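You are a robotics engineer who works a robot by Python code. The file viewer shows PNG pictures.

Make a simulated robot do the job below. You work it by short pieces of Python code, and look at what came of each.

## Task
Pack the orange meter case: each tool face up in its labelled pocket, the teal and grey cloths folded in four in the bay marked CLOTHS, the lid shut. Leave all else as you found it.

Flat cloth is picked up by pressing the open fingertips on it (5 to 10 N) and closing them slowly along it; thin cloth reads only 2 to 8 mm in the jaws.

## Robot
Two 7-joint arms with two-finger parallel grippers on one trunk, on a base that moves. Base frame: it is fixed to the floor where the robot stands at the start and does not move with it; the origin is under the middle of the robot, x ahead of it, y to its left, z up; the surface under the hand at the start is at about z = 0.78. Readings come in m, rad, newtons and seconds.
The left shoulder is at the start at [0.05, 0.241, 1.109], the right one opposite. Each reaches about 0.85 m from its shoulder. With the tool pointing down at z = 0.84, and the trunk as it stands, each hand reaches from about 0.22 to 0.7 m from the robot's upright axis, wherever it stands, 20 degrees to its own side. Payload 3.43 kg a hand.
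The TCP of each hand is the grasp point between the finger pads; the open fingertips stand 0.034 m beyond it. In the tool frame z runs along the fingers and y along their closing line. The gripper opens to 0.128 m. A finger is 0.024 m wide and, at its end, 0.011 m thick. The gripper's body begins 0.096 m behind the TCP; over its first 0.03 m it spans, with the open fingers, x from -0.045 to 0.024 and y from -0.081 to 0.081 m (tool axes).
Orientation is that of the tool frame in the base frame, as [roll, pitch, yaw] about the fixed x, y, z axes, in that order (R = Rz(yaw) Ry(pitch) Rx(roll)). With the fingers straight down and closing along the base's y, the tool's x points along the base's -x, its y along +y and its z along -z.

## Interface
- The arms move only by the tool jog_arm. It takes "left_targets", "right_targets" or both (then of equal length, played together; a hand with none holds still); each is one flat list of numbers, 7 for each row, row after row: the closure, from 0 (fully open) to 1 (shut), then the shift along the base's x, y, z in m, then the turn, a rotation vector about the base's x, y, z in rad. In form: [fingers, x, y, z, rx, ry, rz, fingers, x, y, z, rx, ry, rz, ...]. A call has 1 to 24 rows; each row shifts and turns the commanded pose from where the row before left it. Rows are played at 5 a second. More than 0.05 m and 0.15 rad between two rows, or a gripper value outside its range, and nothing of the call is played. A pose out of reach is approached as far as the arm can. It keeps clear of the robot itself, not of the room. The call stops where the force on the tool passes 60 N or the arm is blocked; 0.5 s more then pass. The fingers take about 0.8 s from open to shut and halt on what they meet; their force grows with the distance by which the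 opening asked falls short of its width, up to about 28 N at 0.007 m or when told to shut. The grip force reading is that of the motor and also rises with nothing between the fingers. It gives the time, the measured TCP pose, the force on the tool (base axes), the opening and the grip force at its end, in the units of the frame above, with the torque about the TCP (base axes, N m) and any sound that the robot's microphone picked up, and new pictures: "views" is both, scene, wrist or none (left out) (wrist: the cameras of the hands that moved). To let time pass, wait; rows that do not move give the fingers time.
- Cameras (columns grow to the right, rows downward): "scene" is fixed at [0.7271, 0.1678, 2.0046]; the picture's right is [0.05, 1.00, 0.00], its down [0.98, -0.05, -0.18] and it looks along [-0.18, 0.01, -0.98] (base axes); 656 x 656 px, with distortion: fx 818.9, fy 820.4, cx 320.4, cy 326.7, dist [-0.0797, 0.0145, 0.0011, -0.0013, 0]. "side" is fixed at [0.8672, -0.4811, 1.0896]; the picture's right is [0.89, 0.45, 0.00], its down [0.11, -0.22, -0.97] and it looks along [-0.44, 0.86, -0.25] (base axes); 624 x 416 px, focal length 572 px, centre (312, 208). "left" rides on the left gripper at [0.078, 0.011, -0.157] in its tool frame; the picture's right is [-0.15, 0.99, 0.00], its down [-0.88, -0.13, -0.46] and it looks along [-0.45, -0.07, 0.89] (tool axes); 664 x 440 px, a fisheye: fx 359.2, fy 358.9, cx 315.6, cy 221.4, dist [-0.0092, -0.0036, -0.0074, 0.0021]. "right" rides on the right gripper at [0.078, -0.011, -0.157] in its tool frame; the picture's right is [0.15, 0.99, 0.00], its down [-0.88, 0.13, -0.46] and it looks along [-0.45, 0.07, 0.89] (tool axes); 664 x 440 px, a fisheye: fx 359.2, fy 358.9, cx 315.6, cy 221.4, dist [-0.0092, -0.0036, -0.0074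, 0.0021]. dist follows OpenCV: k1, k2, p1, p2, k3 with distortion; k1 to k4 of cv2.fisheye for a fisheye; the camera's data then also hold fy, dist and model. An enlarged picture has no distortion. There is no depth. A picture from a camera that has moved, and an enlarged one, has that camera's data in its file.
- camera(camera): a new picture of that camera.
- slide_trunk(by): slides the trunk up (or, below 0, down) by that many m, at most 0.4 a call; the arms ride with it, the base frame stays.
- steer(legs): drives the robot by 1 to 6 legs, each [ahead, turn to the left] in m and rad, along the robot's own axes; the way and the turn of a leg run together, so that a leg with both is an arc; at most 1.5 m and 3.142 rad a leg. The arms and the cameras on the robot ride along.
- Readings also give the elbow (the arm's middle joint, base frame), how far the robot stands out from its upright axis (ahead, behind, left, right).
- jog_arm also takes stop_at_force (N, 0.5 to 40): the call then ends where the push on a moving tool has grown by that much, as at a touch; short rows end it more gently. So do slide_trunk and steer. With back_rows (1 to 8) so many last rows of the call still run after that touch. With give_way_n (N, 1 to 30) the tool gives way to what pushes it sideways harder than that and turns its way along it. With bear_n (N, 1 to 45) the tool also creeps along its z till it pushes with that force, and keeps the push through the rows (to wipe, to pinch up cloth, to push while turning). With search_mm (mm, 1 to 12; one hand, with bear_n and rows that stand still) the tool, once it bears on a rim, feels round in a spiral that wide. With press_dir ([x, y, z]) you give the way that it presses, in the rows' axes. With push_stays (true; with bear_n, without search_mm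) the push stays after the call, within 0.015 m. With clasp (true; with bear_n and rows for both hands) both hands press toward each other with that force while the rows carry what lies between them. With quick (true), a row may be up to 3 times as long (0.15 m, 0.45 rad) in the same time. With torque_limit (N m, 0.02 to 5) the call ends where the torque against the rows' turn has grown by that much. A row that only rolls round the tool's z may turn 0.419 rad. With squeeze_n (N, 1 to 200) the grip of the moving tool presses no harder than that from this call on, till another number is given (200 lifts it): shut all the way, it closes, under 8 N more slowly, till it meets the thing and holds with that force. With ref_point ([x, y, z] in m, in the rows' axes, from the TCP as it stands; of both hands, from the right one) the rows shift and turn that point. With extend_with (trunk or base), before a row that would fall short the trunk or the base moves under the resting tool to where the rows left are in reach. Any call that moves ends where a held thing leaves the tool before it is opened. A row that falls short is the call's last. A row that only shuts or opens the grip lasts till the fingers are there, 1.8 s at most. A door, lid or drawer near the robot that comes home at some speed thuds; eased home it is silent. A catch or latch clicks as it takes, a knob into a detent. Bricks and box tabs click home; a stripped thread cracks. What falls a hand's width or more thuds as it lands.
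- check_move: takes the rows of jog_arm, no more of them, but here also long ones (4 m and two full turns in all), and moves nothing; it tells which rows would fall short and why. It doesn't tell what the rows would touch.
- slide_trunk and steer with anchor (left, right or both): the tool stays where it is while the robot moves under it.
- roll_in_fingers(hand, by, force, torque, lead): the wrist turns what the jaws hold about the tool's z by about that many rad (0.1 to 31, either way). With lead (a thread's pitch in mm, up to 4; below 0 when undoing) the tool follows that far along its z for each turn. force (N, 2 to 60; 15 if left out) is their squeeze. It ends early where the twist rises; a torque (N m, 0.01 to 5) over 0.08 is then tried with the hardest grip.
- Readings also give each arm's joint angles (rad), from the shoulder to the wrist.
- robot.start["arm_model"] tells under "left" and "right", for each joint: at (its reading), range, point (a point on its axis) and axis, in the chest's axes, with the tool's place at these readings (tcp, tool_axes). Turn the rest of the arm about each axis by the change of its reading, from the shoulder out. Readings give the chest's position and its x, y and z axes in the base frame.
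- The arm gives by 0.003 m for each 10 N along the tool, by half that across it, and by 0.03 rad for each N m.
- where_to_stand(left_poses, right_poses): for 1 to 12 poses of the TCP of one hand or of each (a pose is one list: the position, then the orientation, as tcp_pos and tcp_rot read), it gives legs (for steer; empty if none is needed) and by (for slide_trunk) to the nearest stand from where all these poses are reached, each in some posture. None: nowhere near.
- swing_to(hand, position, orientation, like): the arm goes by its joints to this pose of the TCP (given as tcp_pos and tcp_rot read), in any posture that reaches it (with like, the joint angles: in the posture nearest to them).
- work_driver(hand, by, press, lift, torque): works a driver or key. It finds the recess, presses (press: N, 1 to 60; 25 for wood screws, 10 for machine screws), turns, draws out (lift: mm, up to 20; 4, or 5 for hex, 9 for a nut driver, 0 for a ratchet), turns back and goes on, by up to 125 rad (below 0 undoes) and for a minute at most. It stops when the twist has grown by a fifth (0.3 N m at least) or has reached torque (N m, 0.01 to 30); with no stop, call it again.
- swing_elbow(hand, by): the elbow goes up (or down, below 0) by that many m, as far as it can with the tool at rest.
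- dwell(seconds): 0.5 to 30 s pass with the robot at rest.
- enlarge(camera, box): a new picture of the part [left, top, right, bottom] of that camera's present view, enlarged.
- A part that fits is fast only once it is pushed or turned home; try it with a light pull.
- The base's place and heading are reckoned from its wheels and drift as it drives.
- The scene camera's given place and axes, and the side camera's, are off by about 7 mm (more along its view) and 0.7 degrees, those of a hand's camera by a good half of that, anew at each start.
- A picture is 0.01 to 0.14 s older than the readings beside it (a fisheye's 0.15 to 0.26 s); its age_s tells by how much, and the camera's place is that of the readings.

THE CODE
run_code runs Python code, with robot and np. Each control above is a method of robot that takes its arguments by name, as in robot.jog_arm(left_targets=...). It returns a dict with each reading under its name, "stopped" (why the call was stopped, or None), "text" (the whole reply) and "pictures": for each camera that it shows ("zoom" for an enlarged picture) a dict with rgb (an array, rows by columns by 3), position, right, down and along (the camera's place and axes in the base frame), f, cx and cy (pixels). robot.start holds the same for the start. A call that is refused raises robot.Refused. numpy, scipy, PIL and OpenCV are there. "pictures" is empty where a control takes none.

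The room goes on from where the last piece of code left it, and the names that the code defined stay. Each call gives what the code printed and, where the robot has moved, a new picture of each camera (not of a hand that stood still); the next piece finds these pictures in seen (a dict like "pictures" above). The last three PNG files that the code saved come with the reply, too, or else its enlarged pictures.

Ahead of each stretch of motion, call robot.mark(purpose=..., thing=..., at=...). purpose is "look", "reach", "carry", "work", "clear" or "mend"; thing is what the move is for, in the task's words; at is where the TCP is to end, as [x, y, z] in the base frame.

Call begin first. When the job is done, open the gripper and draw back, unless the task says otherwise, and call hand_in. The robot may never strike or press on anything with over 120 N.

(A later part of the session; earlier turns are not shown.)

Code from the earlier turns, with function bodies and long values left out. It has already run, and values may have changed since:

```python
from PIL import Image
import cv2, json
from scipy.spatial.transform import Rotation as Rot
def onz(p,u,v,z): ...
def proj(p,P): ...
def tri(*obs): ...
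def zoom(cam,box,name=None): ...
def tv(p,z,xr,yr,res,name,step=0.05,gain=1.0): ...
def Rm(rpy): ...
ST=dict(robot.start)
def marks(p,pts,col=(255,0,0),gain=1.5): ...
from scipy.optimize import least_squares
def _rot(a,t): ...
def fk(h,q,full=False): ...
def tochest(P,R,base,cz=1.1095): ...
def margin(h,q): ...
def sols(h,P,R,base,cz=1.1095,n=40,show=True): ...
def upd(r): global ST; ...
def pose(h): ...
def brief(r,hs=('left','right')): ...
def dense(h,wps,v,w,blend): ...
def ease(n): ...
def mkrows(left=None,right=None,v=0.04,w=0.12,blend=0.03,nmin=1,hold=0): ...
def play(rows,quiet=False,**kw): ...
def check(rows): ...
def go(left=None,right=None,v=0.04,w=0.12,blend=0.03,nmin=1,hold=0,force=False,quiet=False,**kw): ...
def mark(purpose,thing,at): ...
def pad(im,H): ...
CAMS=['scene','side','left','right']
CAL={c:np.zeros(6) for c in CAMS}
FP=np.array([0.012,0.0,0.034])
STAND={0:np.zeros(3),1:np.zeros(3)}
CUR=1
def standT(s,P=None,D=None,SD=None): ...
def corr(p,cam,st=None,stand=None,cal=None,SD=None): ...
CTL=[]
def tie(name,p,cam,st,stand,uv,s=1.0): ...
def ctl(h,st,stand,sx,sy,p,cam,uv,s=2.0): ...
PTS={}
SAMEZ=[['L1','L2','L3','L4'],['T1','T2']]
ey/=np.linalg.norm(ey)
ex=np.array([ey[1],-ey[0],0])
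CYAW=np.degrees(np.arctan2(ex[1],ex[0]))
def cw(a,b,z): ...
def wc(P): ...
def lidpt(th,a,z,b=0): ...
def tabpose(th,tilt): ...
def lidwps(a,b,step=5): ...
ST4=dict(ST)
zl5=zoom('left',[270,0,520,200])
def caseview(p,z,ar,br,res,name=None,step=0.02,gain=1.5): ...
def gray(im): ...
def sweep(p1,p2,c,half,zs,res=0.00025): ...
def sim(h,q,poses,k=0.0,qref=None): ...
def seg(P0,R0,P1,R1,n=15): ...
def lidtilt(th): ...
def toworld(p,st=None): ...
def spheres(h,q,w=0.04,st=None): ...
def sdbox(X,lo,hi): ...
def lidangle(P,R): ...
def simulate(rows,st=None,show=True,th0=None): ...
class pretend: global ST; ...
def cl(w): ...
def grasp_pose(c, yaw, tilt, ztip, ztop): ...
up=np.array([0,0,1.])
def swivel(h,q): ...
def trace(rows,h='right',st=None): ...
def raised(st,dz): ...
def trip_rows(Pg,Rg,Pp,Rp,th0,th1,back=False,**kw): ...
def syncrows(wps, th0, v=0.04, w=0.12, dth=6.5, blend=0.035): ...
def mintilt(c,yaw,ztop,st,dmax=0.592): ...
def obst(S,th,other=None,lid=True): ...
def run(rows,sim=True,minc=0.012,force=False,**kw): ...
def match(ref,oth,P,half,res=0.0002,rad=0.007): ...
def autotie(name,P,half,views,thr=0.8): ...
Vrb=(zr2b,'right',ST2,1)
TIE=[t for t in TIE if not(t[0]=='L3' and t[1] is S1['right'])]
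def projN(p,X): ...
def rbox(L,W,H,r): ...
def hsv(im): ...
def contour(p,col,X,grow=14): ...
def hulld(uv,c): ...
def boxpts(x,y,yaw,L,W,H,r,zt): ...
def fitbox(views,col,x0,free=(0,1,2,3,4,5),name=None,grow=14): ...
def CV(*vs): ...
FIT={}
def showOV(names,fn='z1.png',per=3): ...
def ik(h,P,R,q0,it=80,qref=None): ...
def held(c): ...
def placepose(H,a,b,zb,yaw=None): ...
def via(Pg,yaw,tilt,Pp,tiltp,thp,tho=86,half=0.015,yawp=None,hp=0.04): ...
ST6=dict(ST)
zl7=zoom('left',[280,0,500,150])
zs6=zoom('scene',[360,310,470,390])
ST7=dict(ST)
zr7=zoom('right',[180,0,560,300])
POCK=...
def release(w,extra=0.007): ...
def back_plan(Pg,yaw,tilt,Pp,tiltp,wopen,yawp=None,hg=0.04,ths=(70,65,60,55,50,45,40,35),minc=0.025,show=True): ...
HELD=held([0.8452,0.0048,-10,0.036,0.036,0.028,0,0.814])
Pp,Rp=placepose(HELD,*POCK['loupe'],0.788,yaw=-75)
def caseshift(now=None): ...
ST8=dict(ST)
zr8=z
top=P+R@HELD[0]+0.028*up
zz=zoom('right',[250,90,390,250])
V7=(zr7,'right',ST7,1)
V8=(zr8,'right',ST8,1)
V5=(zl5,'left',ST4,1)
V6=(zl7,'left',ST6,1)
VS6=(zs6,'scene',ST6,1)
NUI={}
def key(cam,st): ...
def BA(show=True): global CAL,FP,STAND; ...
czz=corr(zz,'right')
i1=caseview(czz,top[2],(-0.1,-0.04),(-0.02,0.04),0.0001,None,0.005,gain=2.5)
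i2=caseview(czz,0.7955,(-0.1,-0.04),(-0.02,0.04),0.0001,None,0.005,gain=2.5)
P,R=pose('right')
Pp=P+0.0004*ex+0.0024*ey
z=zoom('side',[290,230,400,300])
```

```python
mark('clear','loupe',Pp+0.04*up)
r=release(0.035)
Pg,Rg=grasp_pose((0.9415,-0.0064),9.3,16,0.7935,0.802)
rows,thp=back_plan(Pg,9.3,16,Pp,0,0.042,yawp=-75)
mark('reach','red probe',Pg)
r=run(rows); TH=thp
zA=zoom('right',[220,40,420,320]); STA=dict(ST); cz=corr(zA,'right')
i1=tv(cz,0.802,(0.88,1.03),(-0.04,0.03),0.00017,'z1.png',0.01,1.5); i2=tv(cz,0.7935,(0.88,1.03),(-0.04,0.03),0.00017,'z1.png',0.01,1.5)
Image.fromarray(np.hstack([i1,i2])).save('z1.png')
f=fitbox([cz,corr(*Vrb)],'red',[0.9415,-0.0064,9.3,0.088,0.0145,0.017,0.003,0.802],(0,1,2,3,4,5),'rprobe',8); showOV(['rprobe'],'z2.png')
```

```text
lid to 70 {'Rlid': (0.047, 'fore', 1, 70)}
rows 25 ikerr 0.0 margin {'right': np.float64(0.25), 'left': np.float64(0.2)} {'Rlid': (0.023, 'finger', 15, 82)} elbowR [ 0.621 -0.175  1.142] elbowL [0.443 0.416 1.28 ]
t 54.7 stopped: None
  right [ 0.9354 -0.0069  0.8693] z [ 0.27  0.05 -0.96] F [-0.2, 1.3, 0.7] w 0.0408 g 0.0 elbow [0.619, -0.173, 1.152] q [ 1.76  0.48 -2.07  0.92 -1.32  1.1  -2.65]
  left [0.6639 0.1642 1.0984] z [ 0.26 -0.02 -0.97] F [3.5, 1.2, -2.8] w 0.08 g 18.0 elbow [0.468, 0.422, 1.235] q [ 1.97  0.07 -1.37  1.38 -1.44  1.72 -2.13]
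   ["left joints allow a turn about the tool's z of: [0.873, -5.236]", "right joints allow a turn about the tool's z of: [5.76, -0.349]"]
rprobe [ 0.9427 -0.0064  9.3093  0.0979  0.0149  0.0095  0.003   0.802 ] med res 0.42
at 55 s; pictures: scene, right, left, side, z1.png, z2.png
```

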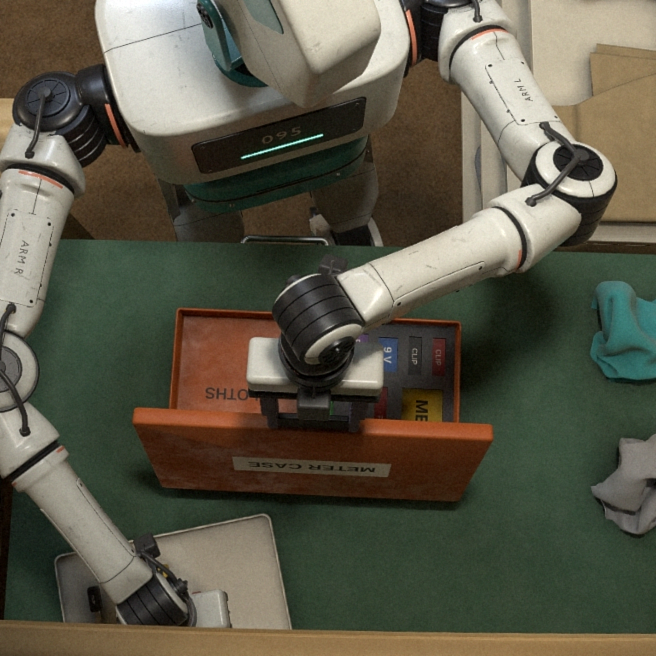

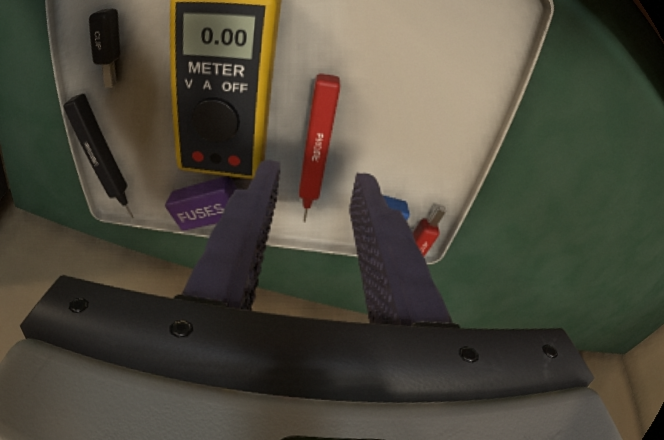

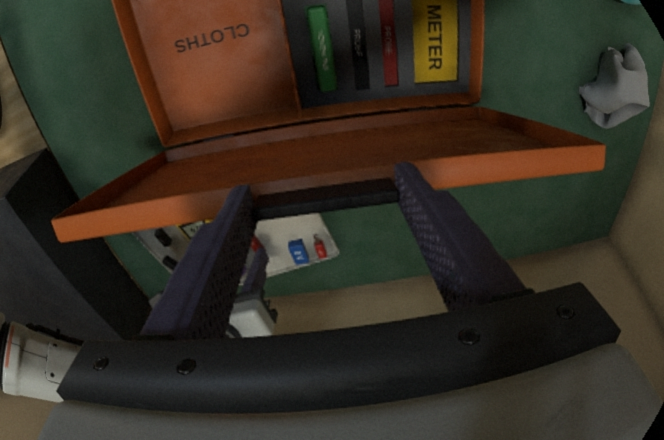

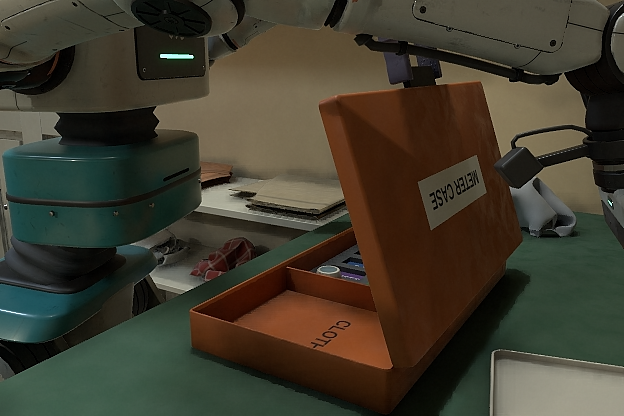

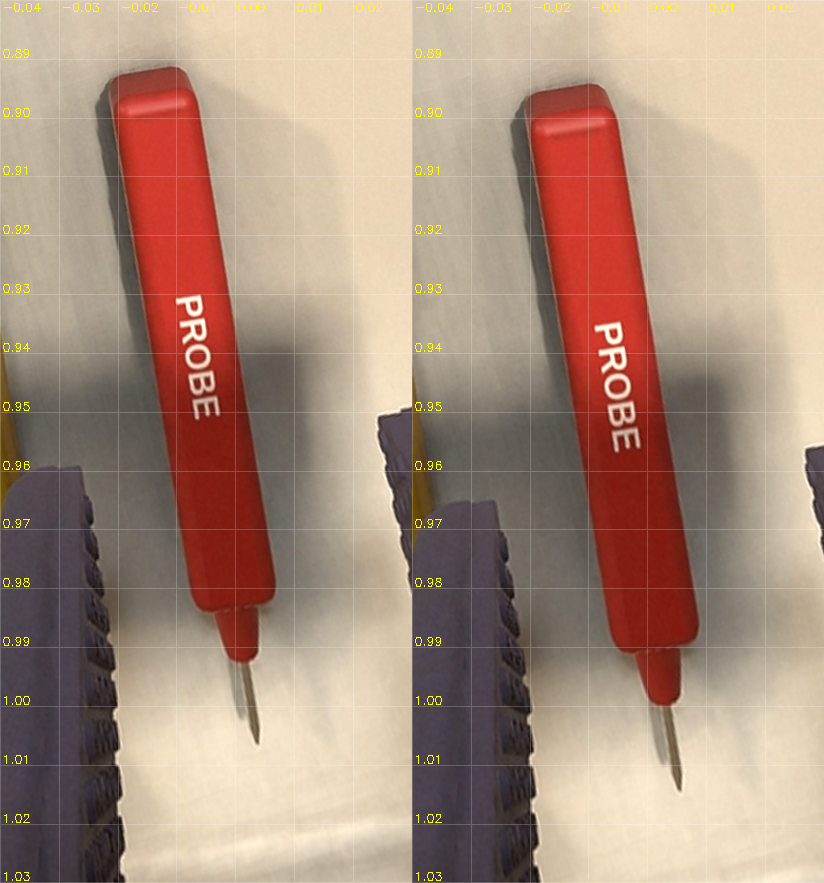

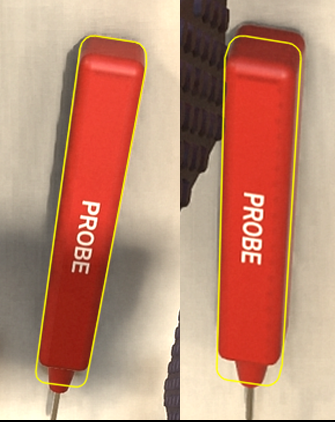

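```python
def grab(Pg,Rg,wopen,sq=20):
    go(right=[(Pg+0.02*up,Rg,cl(wopen)),(Pg,Rg,cl(wopen))],v=0.016,blend=0.005,quiet=True)
    return play({'right':np.array([[1,0,0,0,0,0,0]],float)},squeeze_n=sq)
def fdir(yaw): return np.array([np.cos(np.radians(yaw)),np.sin(np.radians(yaw))])
FLOOR=0.785
c=np.array([0.9405,-0.0064]); Pg,Rg=grasp_pose(c,9.3,16,0.7932,0.802)
r=grab(Pg,Rg,0.034)
HELD=held([*(c+0.0145*fdir(9.3)),9.3,0.118,0.015,0.802-FLOOR,0,0.802]); print(HELD[0])
Pp,Rp=placepose(HELD,*POCK['rprobe'],0.788)
def carry(name,Pg,yaw,tilt,Pp,half,tho=86,**kw):
    global TH
    rows=syncrows(via(Pg,yaw,tilt,Pp,tilt,TH,tho,half=half,**kw),TH); mark('carry',name,Pp); r=run(rows); TH=tho; return r
def pocketview(k,ha=0.075,hb=0.05,box=(180,0,480,320)):
    global zP,STP,cP
    zP=zoom('right',list(box)); STP=dict(ST); cP=corr(zP,'right'); Image.fromarray(marks(zP,[],gain=2.2)).save('z1.png')
    a,b=POCK[k]; return caseview(cP,0.795,(a-ha,a+ha),(b-hb,b+hb),0.0002,'z2.png',0.01,gain=2.2)
if 0.011<ST['right_width']<0.018:
    r=carry('red probe',Pg,9.3,16,Pp,0.01); pocketview('rprobe',0.09,0.11)
```

```text
t 57.4 stopped: None
  right [ 0.9354 -0.0069  0.8295] z [ 0.27  0.04 -0.96] F [0.6, 0.6, 0.8] w 0.014 g 18.0 elbow [0.622, -0.168, 1.132] q [ 1.69  0.47 -2.07  0.9  -1.34  1.04 -2.64]
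   ["right joints allow a turn about the tool's z of: [5.76, -0.349]"]
[-0.0066 -0.0003  0.0482]
rows 23 ikerr 0.0 margin {'right': np.float64(0.25), 'left': np.float64(0.19)} {'Rlid': (0.025, 'cam', 5, 73), 'Rarm': (0.048, 'fore', 22, 86)} elbowR [ 0.593 -0.015  1.205] elbowL [0.467 0.333 1.256]
t 62.5 stopped: None
  right [0.6515 0.2643 0.8728] z [ 0.28 -0.03 -0.96] F [0.2, 1.8, 0.2] w 0.014 g 18.4 elbow [0.586, -0.008, 1.213] q [ 1.95 -0.07 -2.03  1.5  -1.42  1.21 -1.31]
  left [0.736  0.158  1.1103] z [ 0.17 -0.01 -0.98] F [-2.0, -0.4, -0.5] w 0.08 g 17.6 elbow [0.478, 0.339, 1.235] q [ 1.99 -0.2  -1.4   0.74 -1.45  1.78 -2.5 ]
   ["left joints allow a turn about the tool's z of: [0.524, -5.585]", "right joints allow a turn about the tool's z of: [4.189, -1.571]"]
at 62 s; pictures: scene, right, left, side, z1.png, z2.png
```

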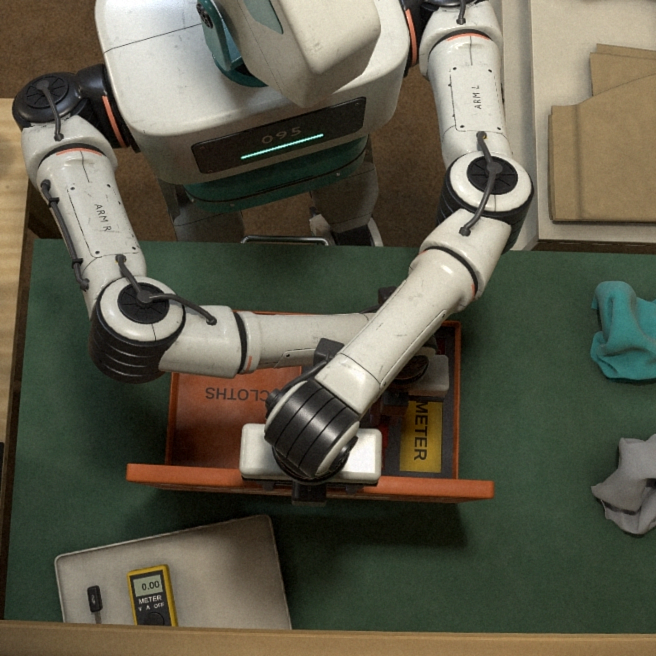

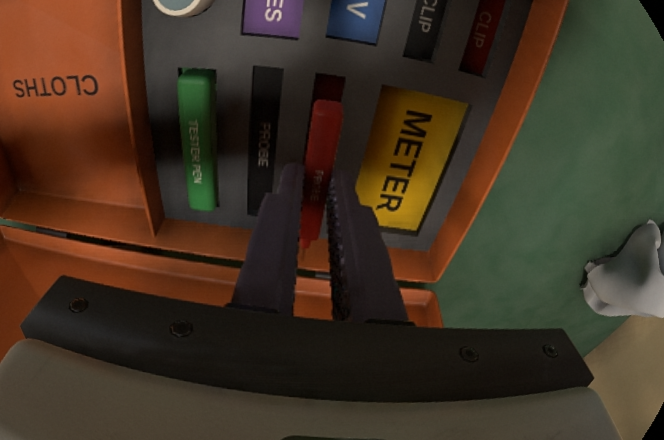

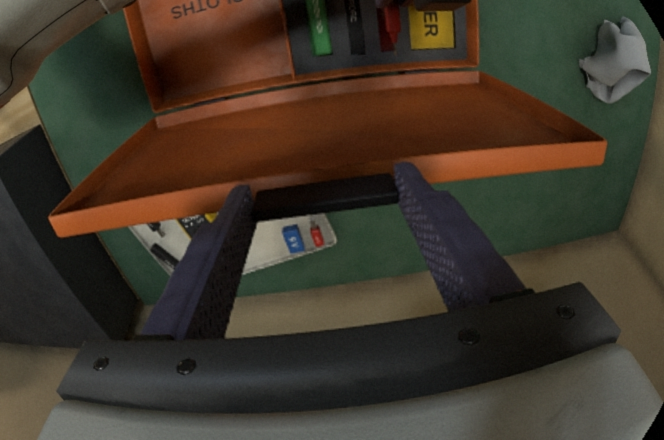

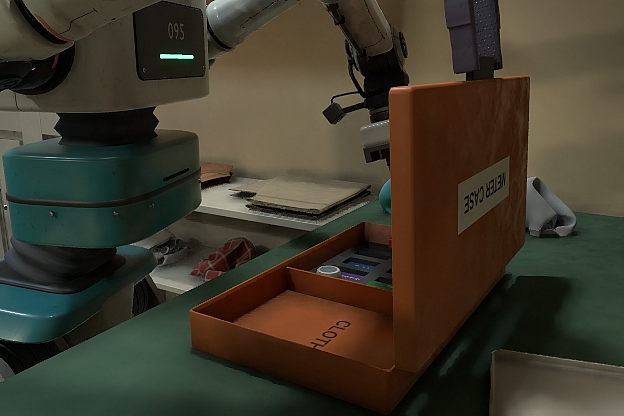

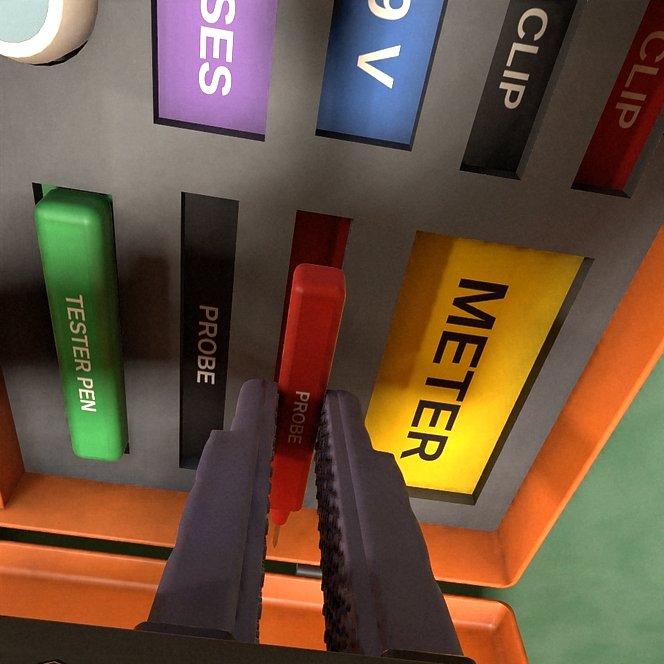

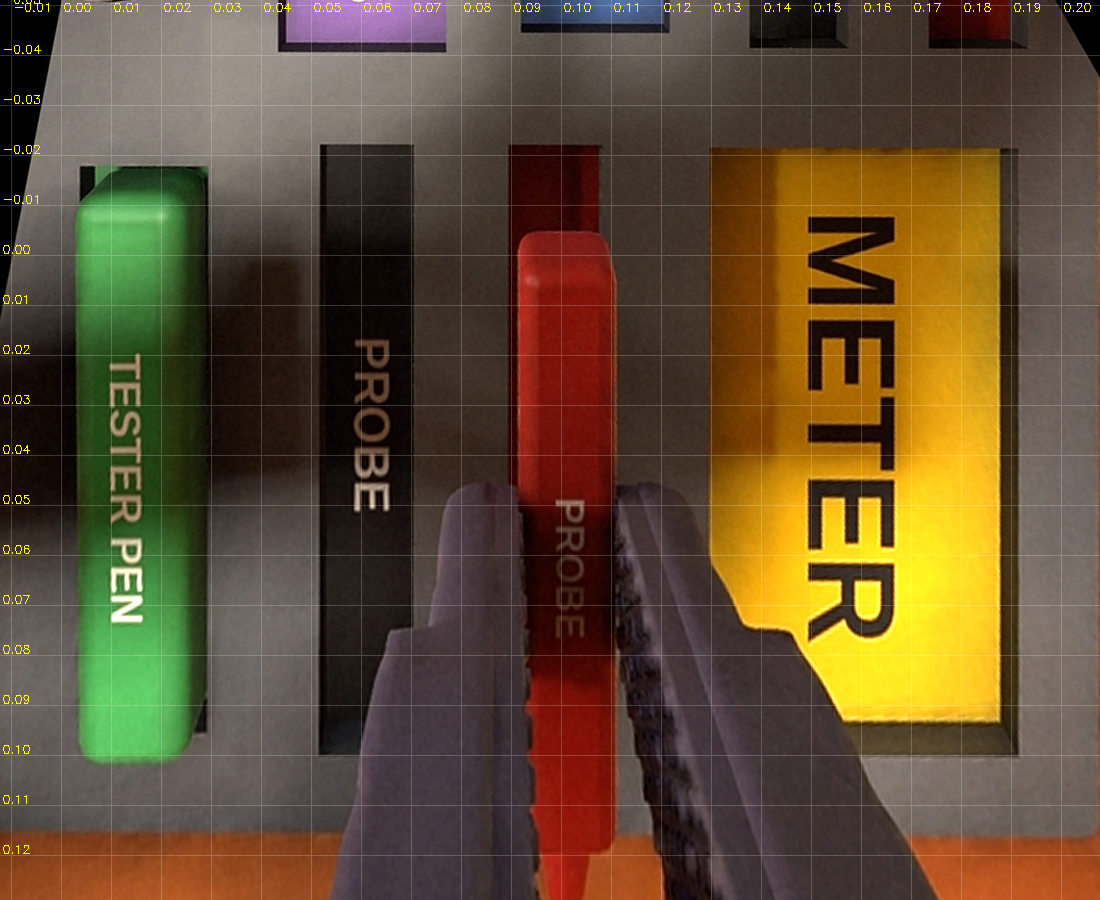

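```python
PSZ=dict(fuses=(0.0595,0.0336),bat=(0.0518,0.0297),bclip=(0.058,0.02),rclip=(0.058,0.02),pen=(0.1135,0.026),bprobe=(0.122,0.019),rprobe=(0.122,0.019),meter=(0.122,0.062))
def heldview(k,H,rects,ha=0.075,hb=0.03,res=0.00018,gain=2.5):
    a,b=POCK[k]; P,R=pose('right'); c=P+R@HELD[0]; Rt=R@HELD[1]; top=c+H*Rt[:,2]
    print('held centre in case frame',wc(c),'yaw',round(np.degrees(np.arctan2(Rt[1,0],Rt[0,0]))-CYAW,2),'up',Rt[:,2].round(3))
    ar,br=(a-ha,a+ha),(b-hb,b+hb); i1=caseview(cP,0.795,ar,br,res,None,0.01,gain); i2=caseview(cP,top[2],ar,br,res,None,0.01,gain)
    px=lambda q:(int(round((q[1]-br[0])/res*16)),int(round((q[0]-ar[0])/res*16)))
    L,W=PSZ[k]; cv2.polylines(i1,[np.array([px((a+s*L/2,b+t*W/2)) for s,t in((-1,-1),(-1,1),(1,1),(1,-1))])],True,(0,255,255),1,cv2.LINE_AA,4)
    for x0,x1,w in rects:
        cv2.polylines(i2,[np.array([px(wc(top+Rt@[x,t*w/2,0])) for x,t in((x0,-1),(x0,1),(x1,1),(x1,-1))])],True,(0,255,255),1,cv2.LINE_AA,4)
    Image.fromarray(np.hstack([i1,i2])).save('z2.png')
heldview('rprobe',0.017,[(-0.0595,0.0305,0.015),(-0.0145-0.0105,-0.0145+0.0105,0.005)])
```

```text
held centre in case frame [0.0386 0.0979 0.8283] yaw 0.19 up [-0.002  0.003  1.   ]
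at 62 s; pictures: z2.png
```

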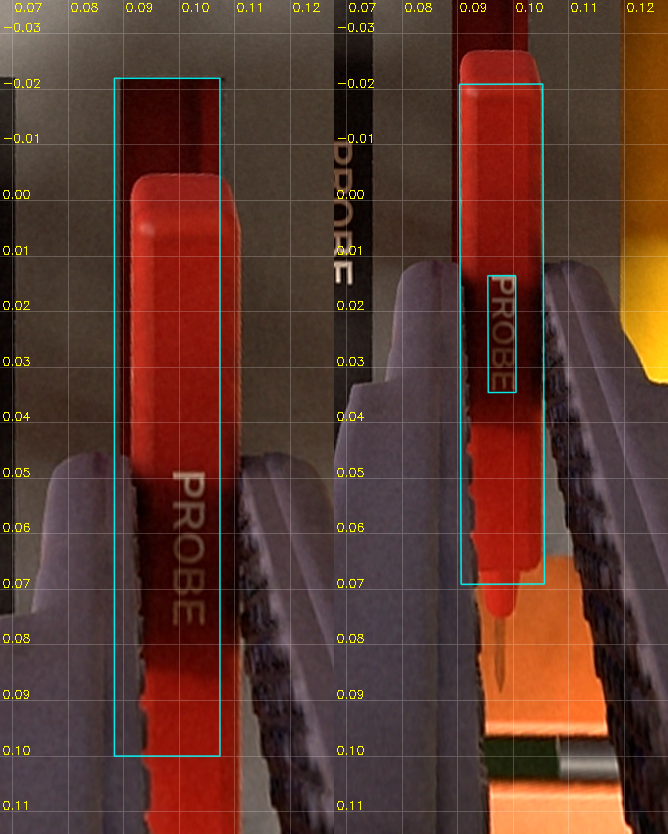

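```python
POCK=dict(loupe=(-0.0705,0.0094),fuses=(-0.0704,0.060),bat=(-0.0704,0.1067),bclip=(-0.0704,0.1472),rclip=(-0.0704,0.1833),pen=(0.039,0.0163),bprobe=(0.039,0.061),rprobe=(0.039,0.0988),meter=(0.039,0.1606))
def setdown(k,zb,da=0,db=0,yaw=None,box=(230,30,410,300)):
    global Pp,Rp
    a,b=POCK[k]; Pp,Rp=placepose(HELD,a+da,b+db,zb,yaw)
    r=go(right=[(Pp+0.02*up,Rp),(Pp,Rp)],v=0.01,blend=0.003,stop_at_force=7)
    print('off target',(np.array(ST['right_tcp_pos'])-Pp).round(4))
    z=zoom('right',list(box)); Image.fromarray(marks(z,[],gain=2.5)).save('z1.png'); return r
r=setdown('rprobe',0.788,-0.0004,-0.0001)
```

```text
t 64.5 stopped: None
  right [0.6521 0.264  0.8325] z [ 0.27 -0.02 -0.96] F [-0.1, -0.5, 1.7] w 0.014 g 17.9 elbow [0.591, -0.002, 1.191] q [ 1.88 -0.09 -2.08  1.49 -1.48  1.15 -1.27]
   ["right joints allow a turn about the tool's z of: [4.363, -1.745]"]
off target [ 0.0004 -0.001   0.    ]
at 65 s; pictures: scene, right, side, z1.png
```

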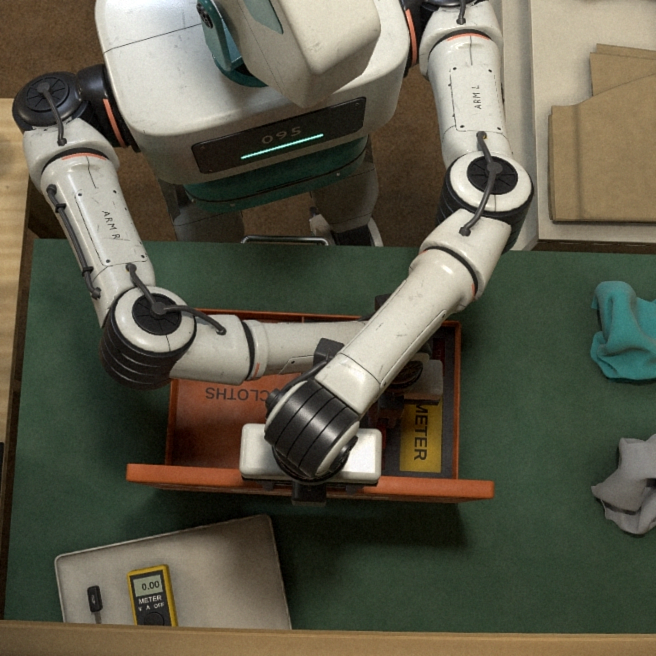

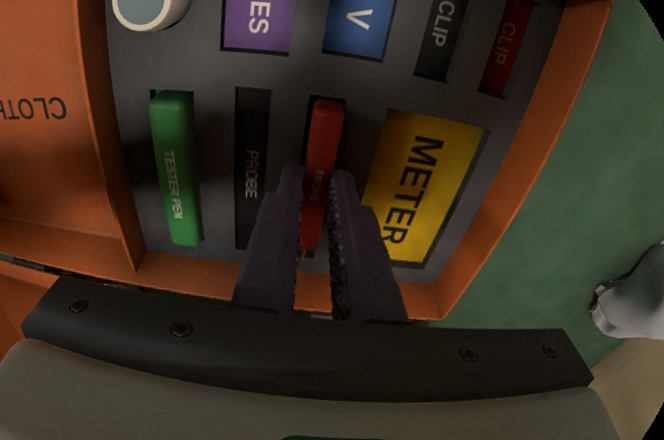

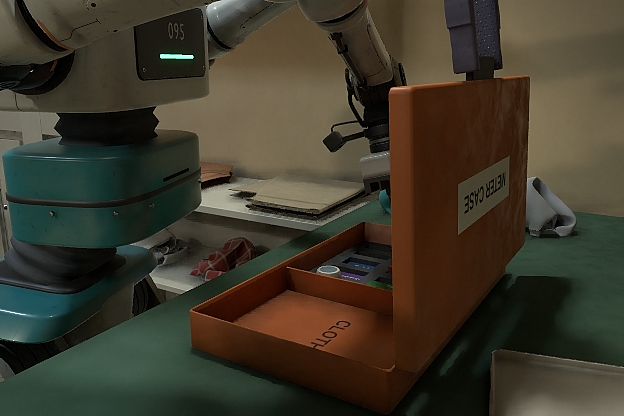

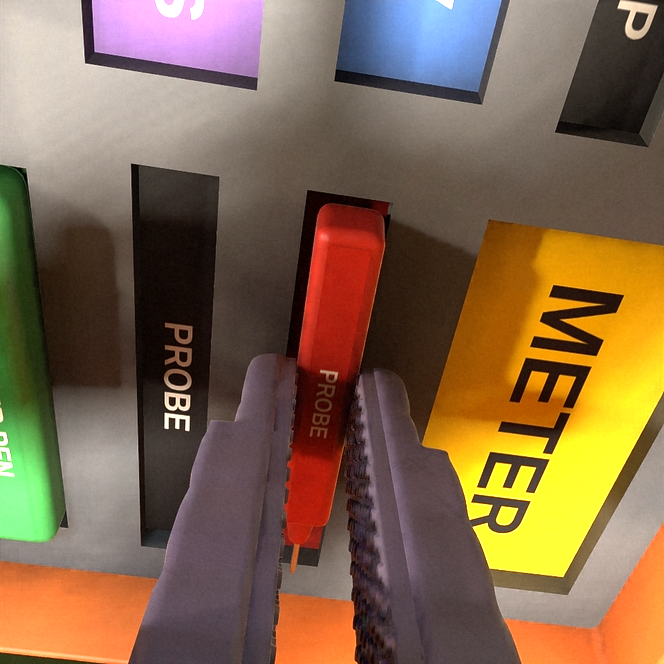

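```python
z=zoom('right',[230,30,410,300]); cP=corr(z,'right'); P,R=pose('right'); zb_=(P+R@HELD[0])[2]; print(zb_)
ims=[caseview(cP,zz,(-0.03,0.11),(0.08,0.118),0.00015,None,0.005,2.5) for zz in(0.795,zb_+0.003,zb_+0.0085,zb_+0.017)]
Image.fromarray(np.hstack(ims)).save('z1.png')
```

```text
0.7879994344510124
at 65 s; pictures: z1.png
```

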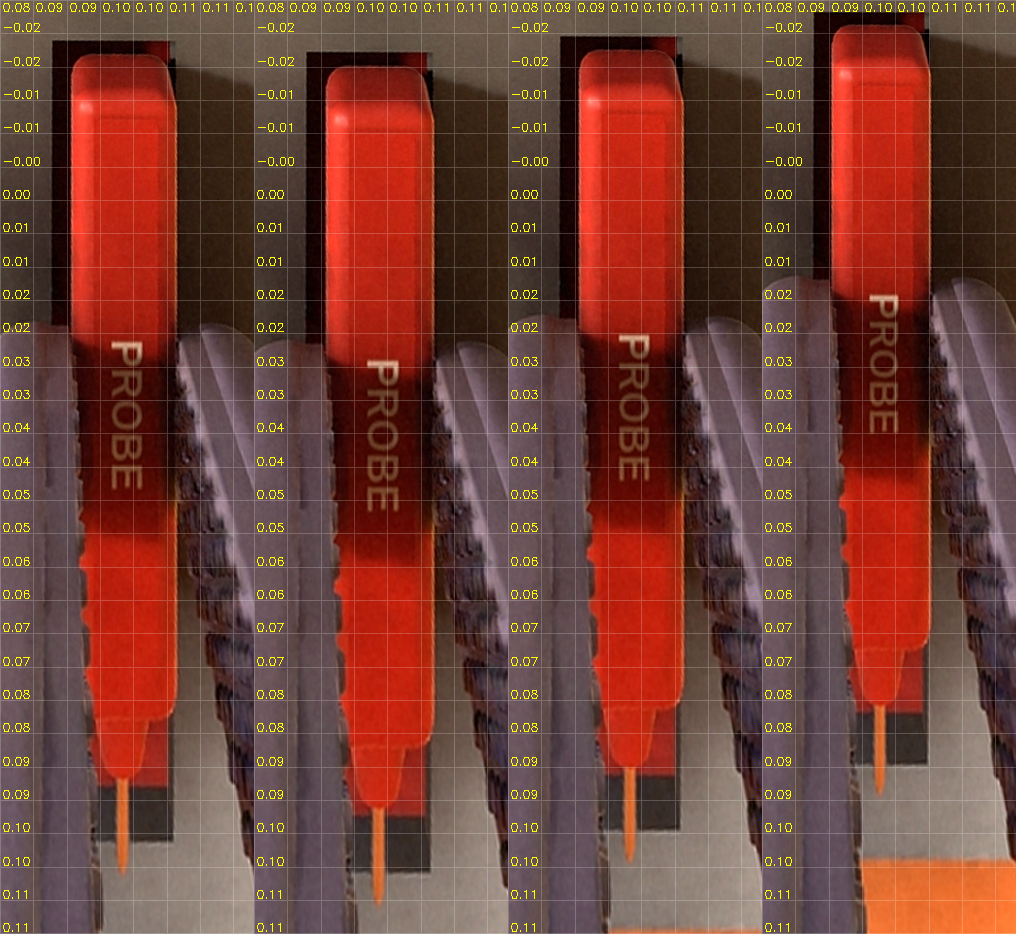

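```python
P,R=pose('right'); Pp=P-0.0018*ex-0.0005*up
r=go(right=[(Pp,R)],v=0.002,quiet=True); print(np.array(ST['right_tcp_pos'])-P)
mark('clear','red probe',Pp+0.04*up)
r=release(0.015)
f=FIT['meter']; Pg,Rg=grasp_pose((0.9177,-0.0738),8.2,14,0.7965,0.813)
rows,thp=back_plan(Pg,8.2,14,Pp,16,0.085,ths=(80,75,70,65,60))
mark('reach','meter',Pg)
r=run(rows); TH=thp
zA=zoom('right',[170,20,470,320]); STA=dict(ST); cz=corr(zA,'right')
f=fitbox([cz],'yellow',[0.9177,-0.0738,8.2,0.118,0.0575,0.028,0.005,0.813],(0,1,2,4),'meter',8); showOV(['meter'],'z2.png')
z2=zoom('left',[290,0,440,110]); Image.fromarray(marks(z2,[],gain=2.5)).save('z1.png')
```

```text
[-0.0021  0.0001 -0.001 ]
lid to 75 {}
rows 22 ikerr 0.0 margin {'right': np.float64(0.25), 'left': np.float64(0.18)} {'Rlid': (0.022, 'finger', 14, 86), 'Rarm': (0.051, 'fore', 1, 86)} elbowR [ 0.602 -0.235  1.151] elbowL [0.449 0.393 1.278]
t 70.7 stopped: None
  right [ 0.9116 -0.0743  0.8732] z [ 0.23  0.03 -0.97] F [-1.2, 1.1, 1.3] w 0.0853 g 0.0 elbow [0.602, -0.232, 1.157] q [ 1.8   0.68 -2.05  1.1  -1.37  1.15 -2.65]
  left [0.6858 0.1623 1.1048] z [ 0.24 -0.02 -0.97] F [1.8, 1.0, 3.0] w 0.08 g 17.5 elbow [0.472, 0.403, 1.236] q [ 1.98  0.01 -1.38  1.22 -1.44  1.74 -2.22]
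   ["left joints allow a turn about the tool's z of: [0.698, -5.76]", "right joints allow a turn about the tool's z of: [5.76, -0.349]"]
meter [ 0.9187 -0.0733  8.7634  0.118   0.0574  0.028   0.005   0.813 ] med res 0.2
at 71 s; pictures: scene, right, left, side, z2.png, z1.png
```

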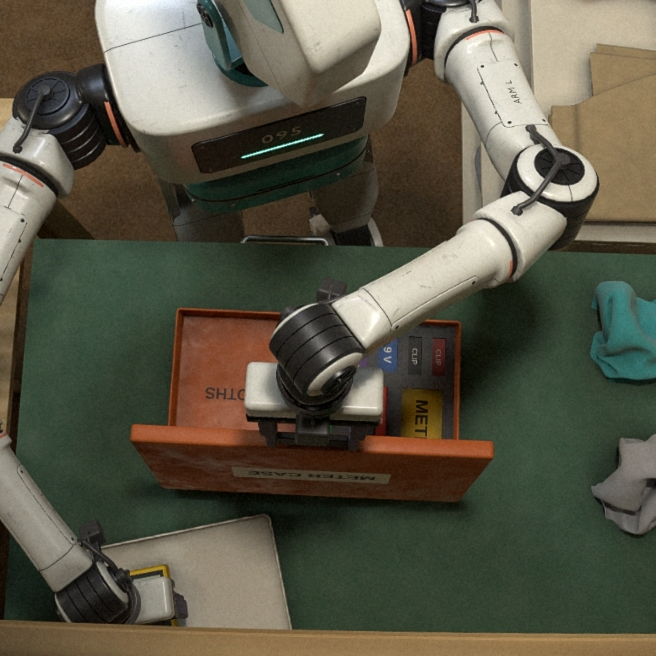

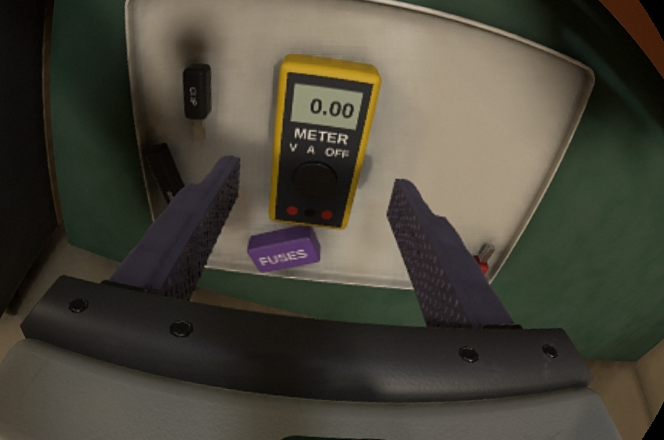

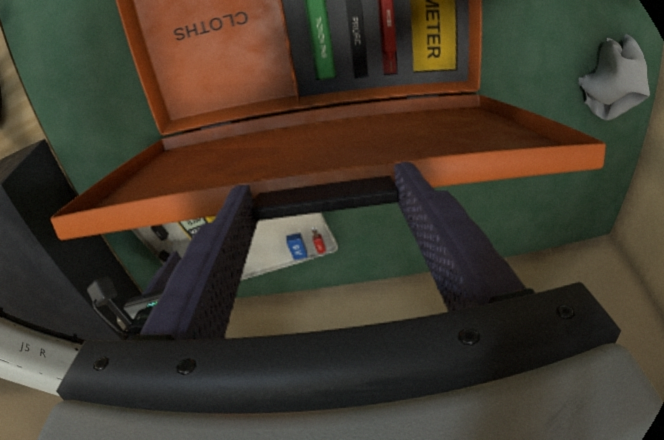

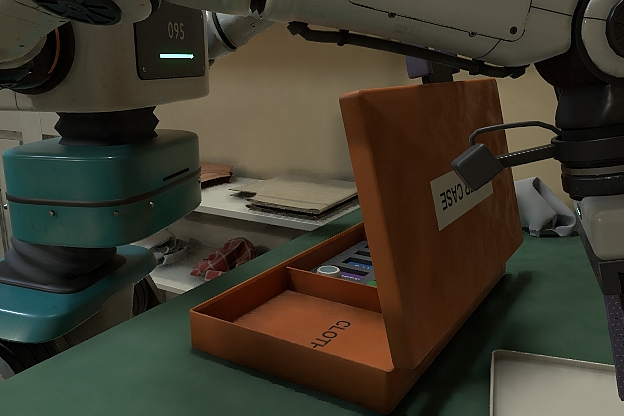

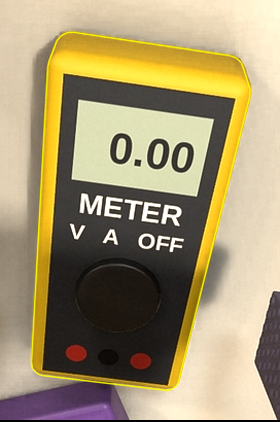

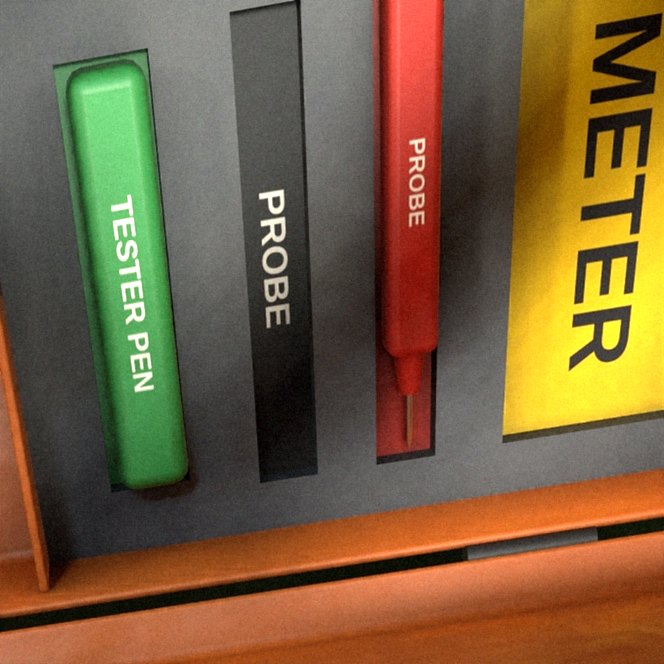

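```python
Pg,Rg=grasp_pose(f[:2],f[2],14,0.797,0.813)
r=grab(Pg,Rg,0.078,200)
HELD=held(f); print(HELD[0])
Pp,Rp=placepose(HELD,*POCK['meter'],0.788)
if 0.053<ST['right_width']<0.061:
    r=carry('meter',Pg,f[2],14,Pp,0.031); pocketview('meter'); heldview('meter',0.028,[(-0.059,0.059,0.0575)],0.075,0.05)
    P,R=pose('right'); c=P+R@HELD[0]; g=fitbox([cP],'yellow',[c[0],c[1],CYAW,0.118,0.0574,0.028,0.005,c[2]+0.028],(0,1,2),'m',5); print(wc([g[0],g[1],0]),g[2]-CYAW)
```

```text
t 73.0 stopped: None
  right [ 0.9125 -0.0739  0.8325] z [ 0.24  0.04 -0.97] F [1.0, 0.3, -0.5] w 0.0575 g 27.9 elbow [0.605, -0.23, 1.142] q [ 1.74  0.67 -2.09  1.09 -1.37  1.05 -2.65]
   ["right joints allow a turn about the tool's z of: [5.76, -0.349]"]
[ 0.0058 -0.0005  0.0475]
rows 24 ikerr 0.0 margin {'right': np.float64(0.18), 'left': np.float64(0.2)} {'Rlid': (0.022, 'finger', 7, 86), 'Rfan': (0.055, 'elbow', 10, 83), 'Rarm': (0.035, 'fore', 21, 86)} elbowR [0.576 0.038 1.176] elbowL [0.466 0.334 1.257]
t 78.3 stopped: None
  right [0.6712 0.3253 0.8757] z [ 0.24 -0.02 -0.97] F [-1.3, 0.8, -0.4] w 0.0575 g 27.9 elbow [0.573, 0.041, 1.176] q [ 1.82 -0.24 -1.96  1.1  -1.38  1.31 -1.51]
  left [0.7363 0.158  1.1105] z [ 0.17 -0.01 -0.98] F [0.1, -1.1, 1.0] w 0.0798 g 17.6 elbow [0.478, 0.339, 1.235] q [ 1.99 -0.2  -1.4   0.74 -1.45  1.78 -2.5 ]
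   ["left joints allow a turn about the tool's z of: [0.524, -5.585]", "right joints allow a turn about the tool's z of: [2.443, -1.396]"]
held centre in case frame [0.0389 0.1602 0.8281] yaw -0.02 up [0.012 0.004 1.   ]
m [ 0.675   0.3244 -4.5272  0.118   0.0574  0.028   0.005   0.8561] med res 4.94
[0.0372 0.1602 0.    ] 0.35081855485409097
at 78 s; pictures: scene, right, left, side, z1.png, z2.png
```

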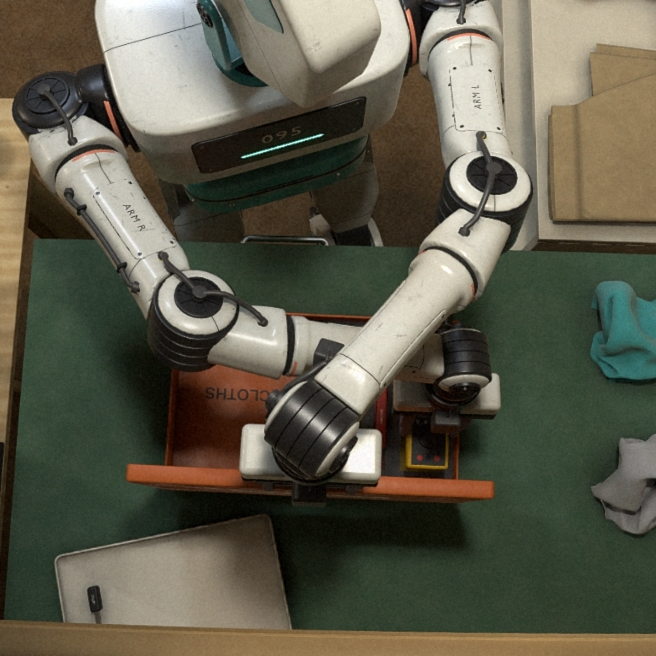

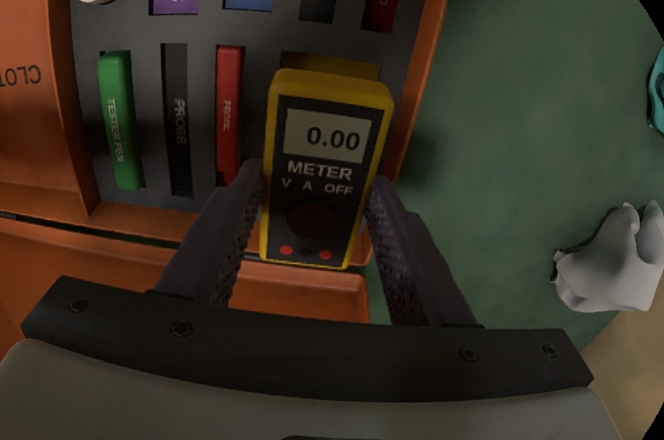

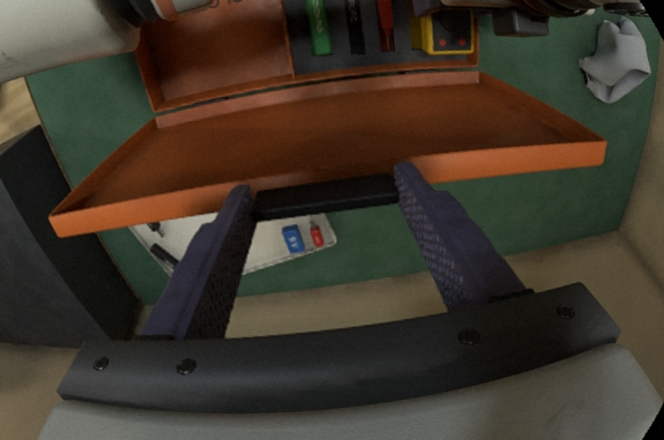

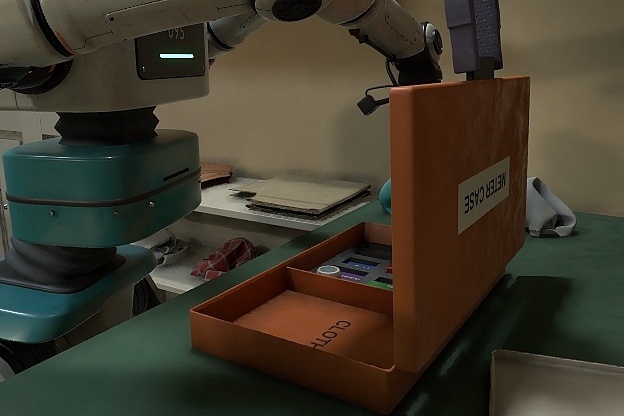

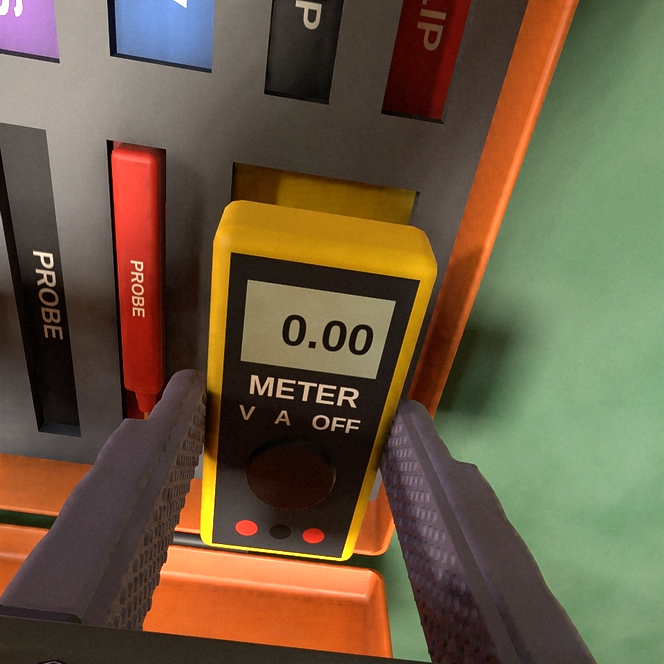

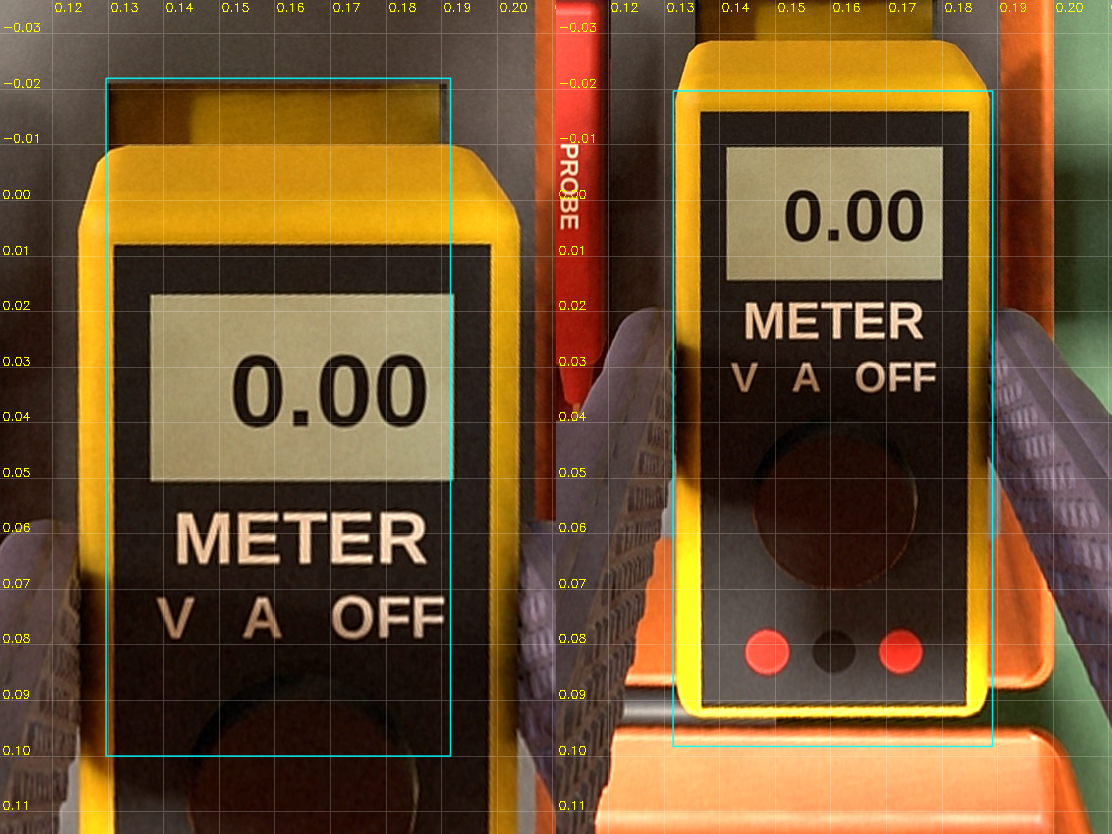

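```python
r=setdown('meter',0.7875,0.0010,0.0003,box=(200,0,440,300))
```

```text
t 80.5 stopped: None
  right [0.6719 0.3258 0.8345] z [ 0.25 -0.02 -0.97] F [0.0, -0.1, -0.8] w 0.0575 g 27.6 elbow [0.572, 0.049, 1.159] q [ 1.77 -0.26 -2.04  1.1  -1.41  1.23 -1.47]
   ["right joints allow a turn about the tool's z of: [2.443, -1.396]"]
off target [ 0.0002  0.0001 -0.0005]
at 80 s; pictures: scene, right, side, z1.png
```

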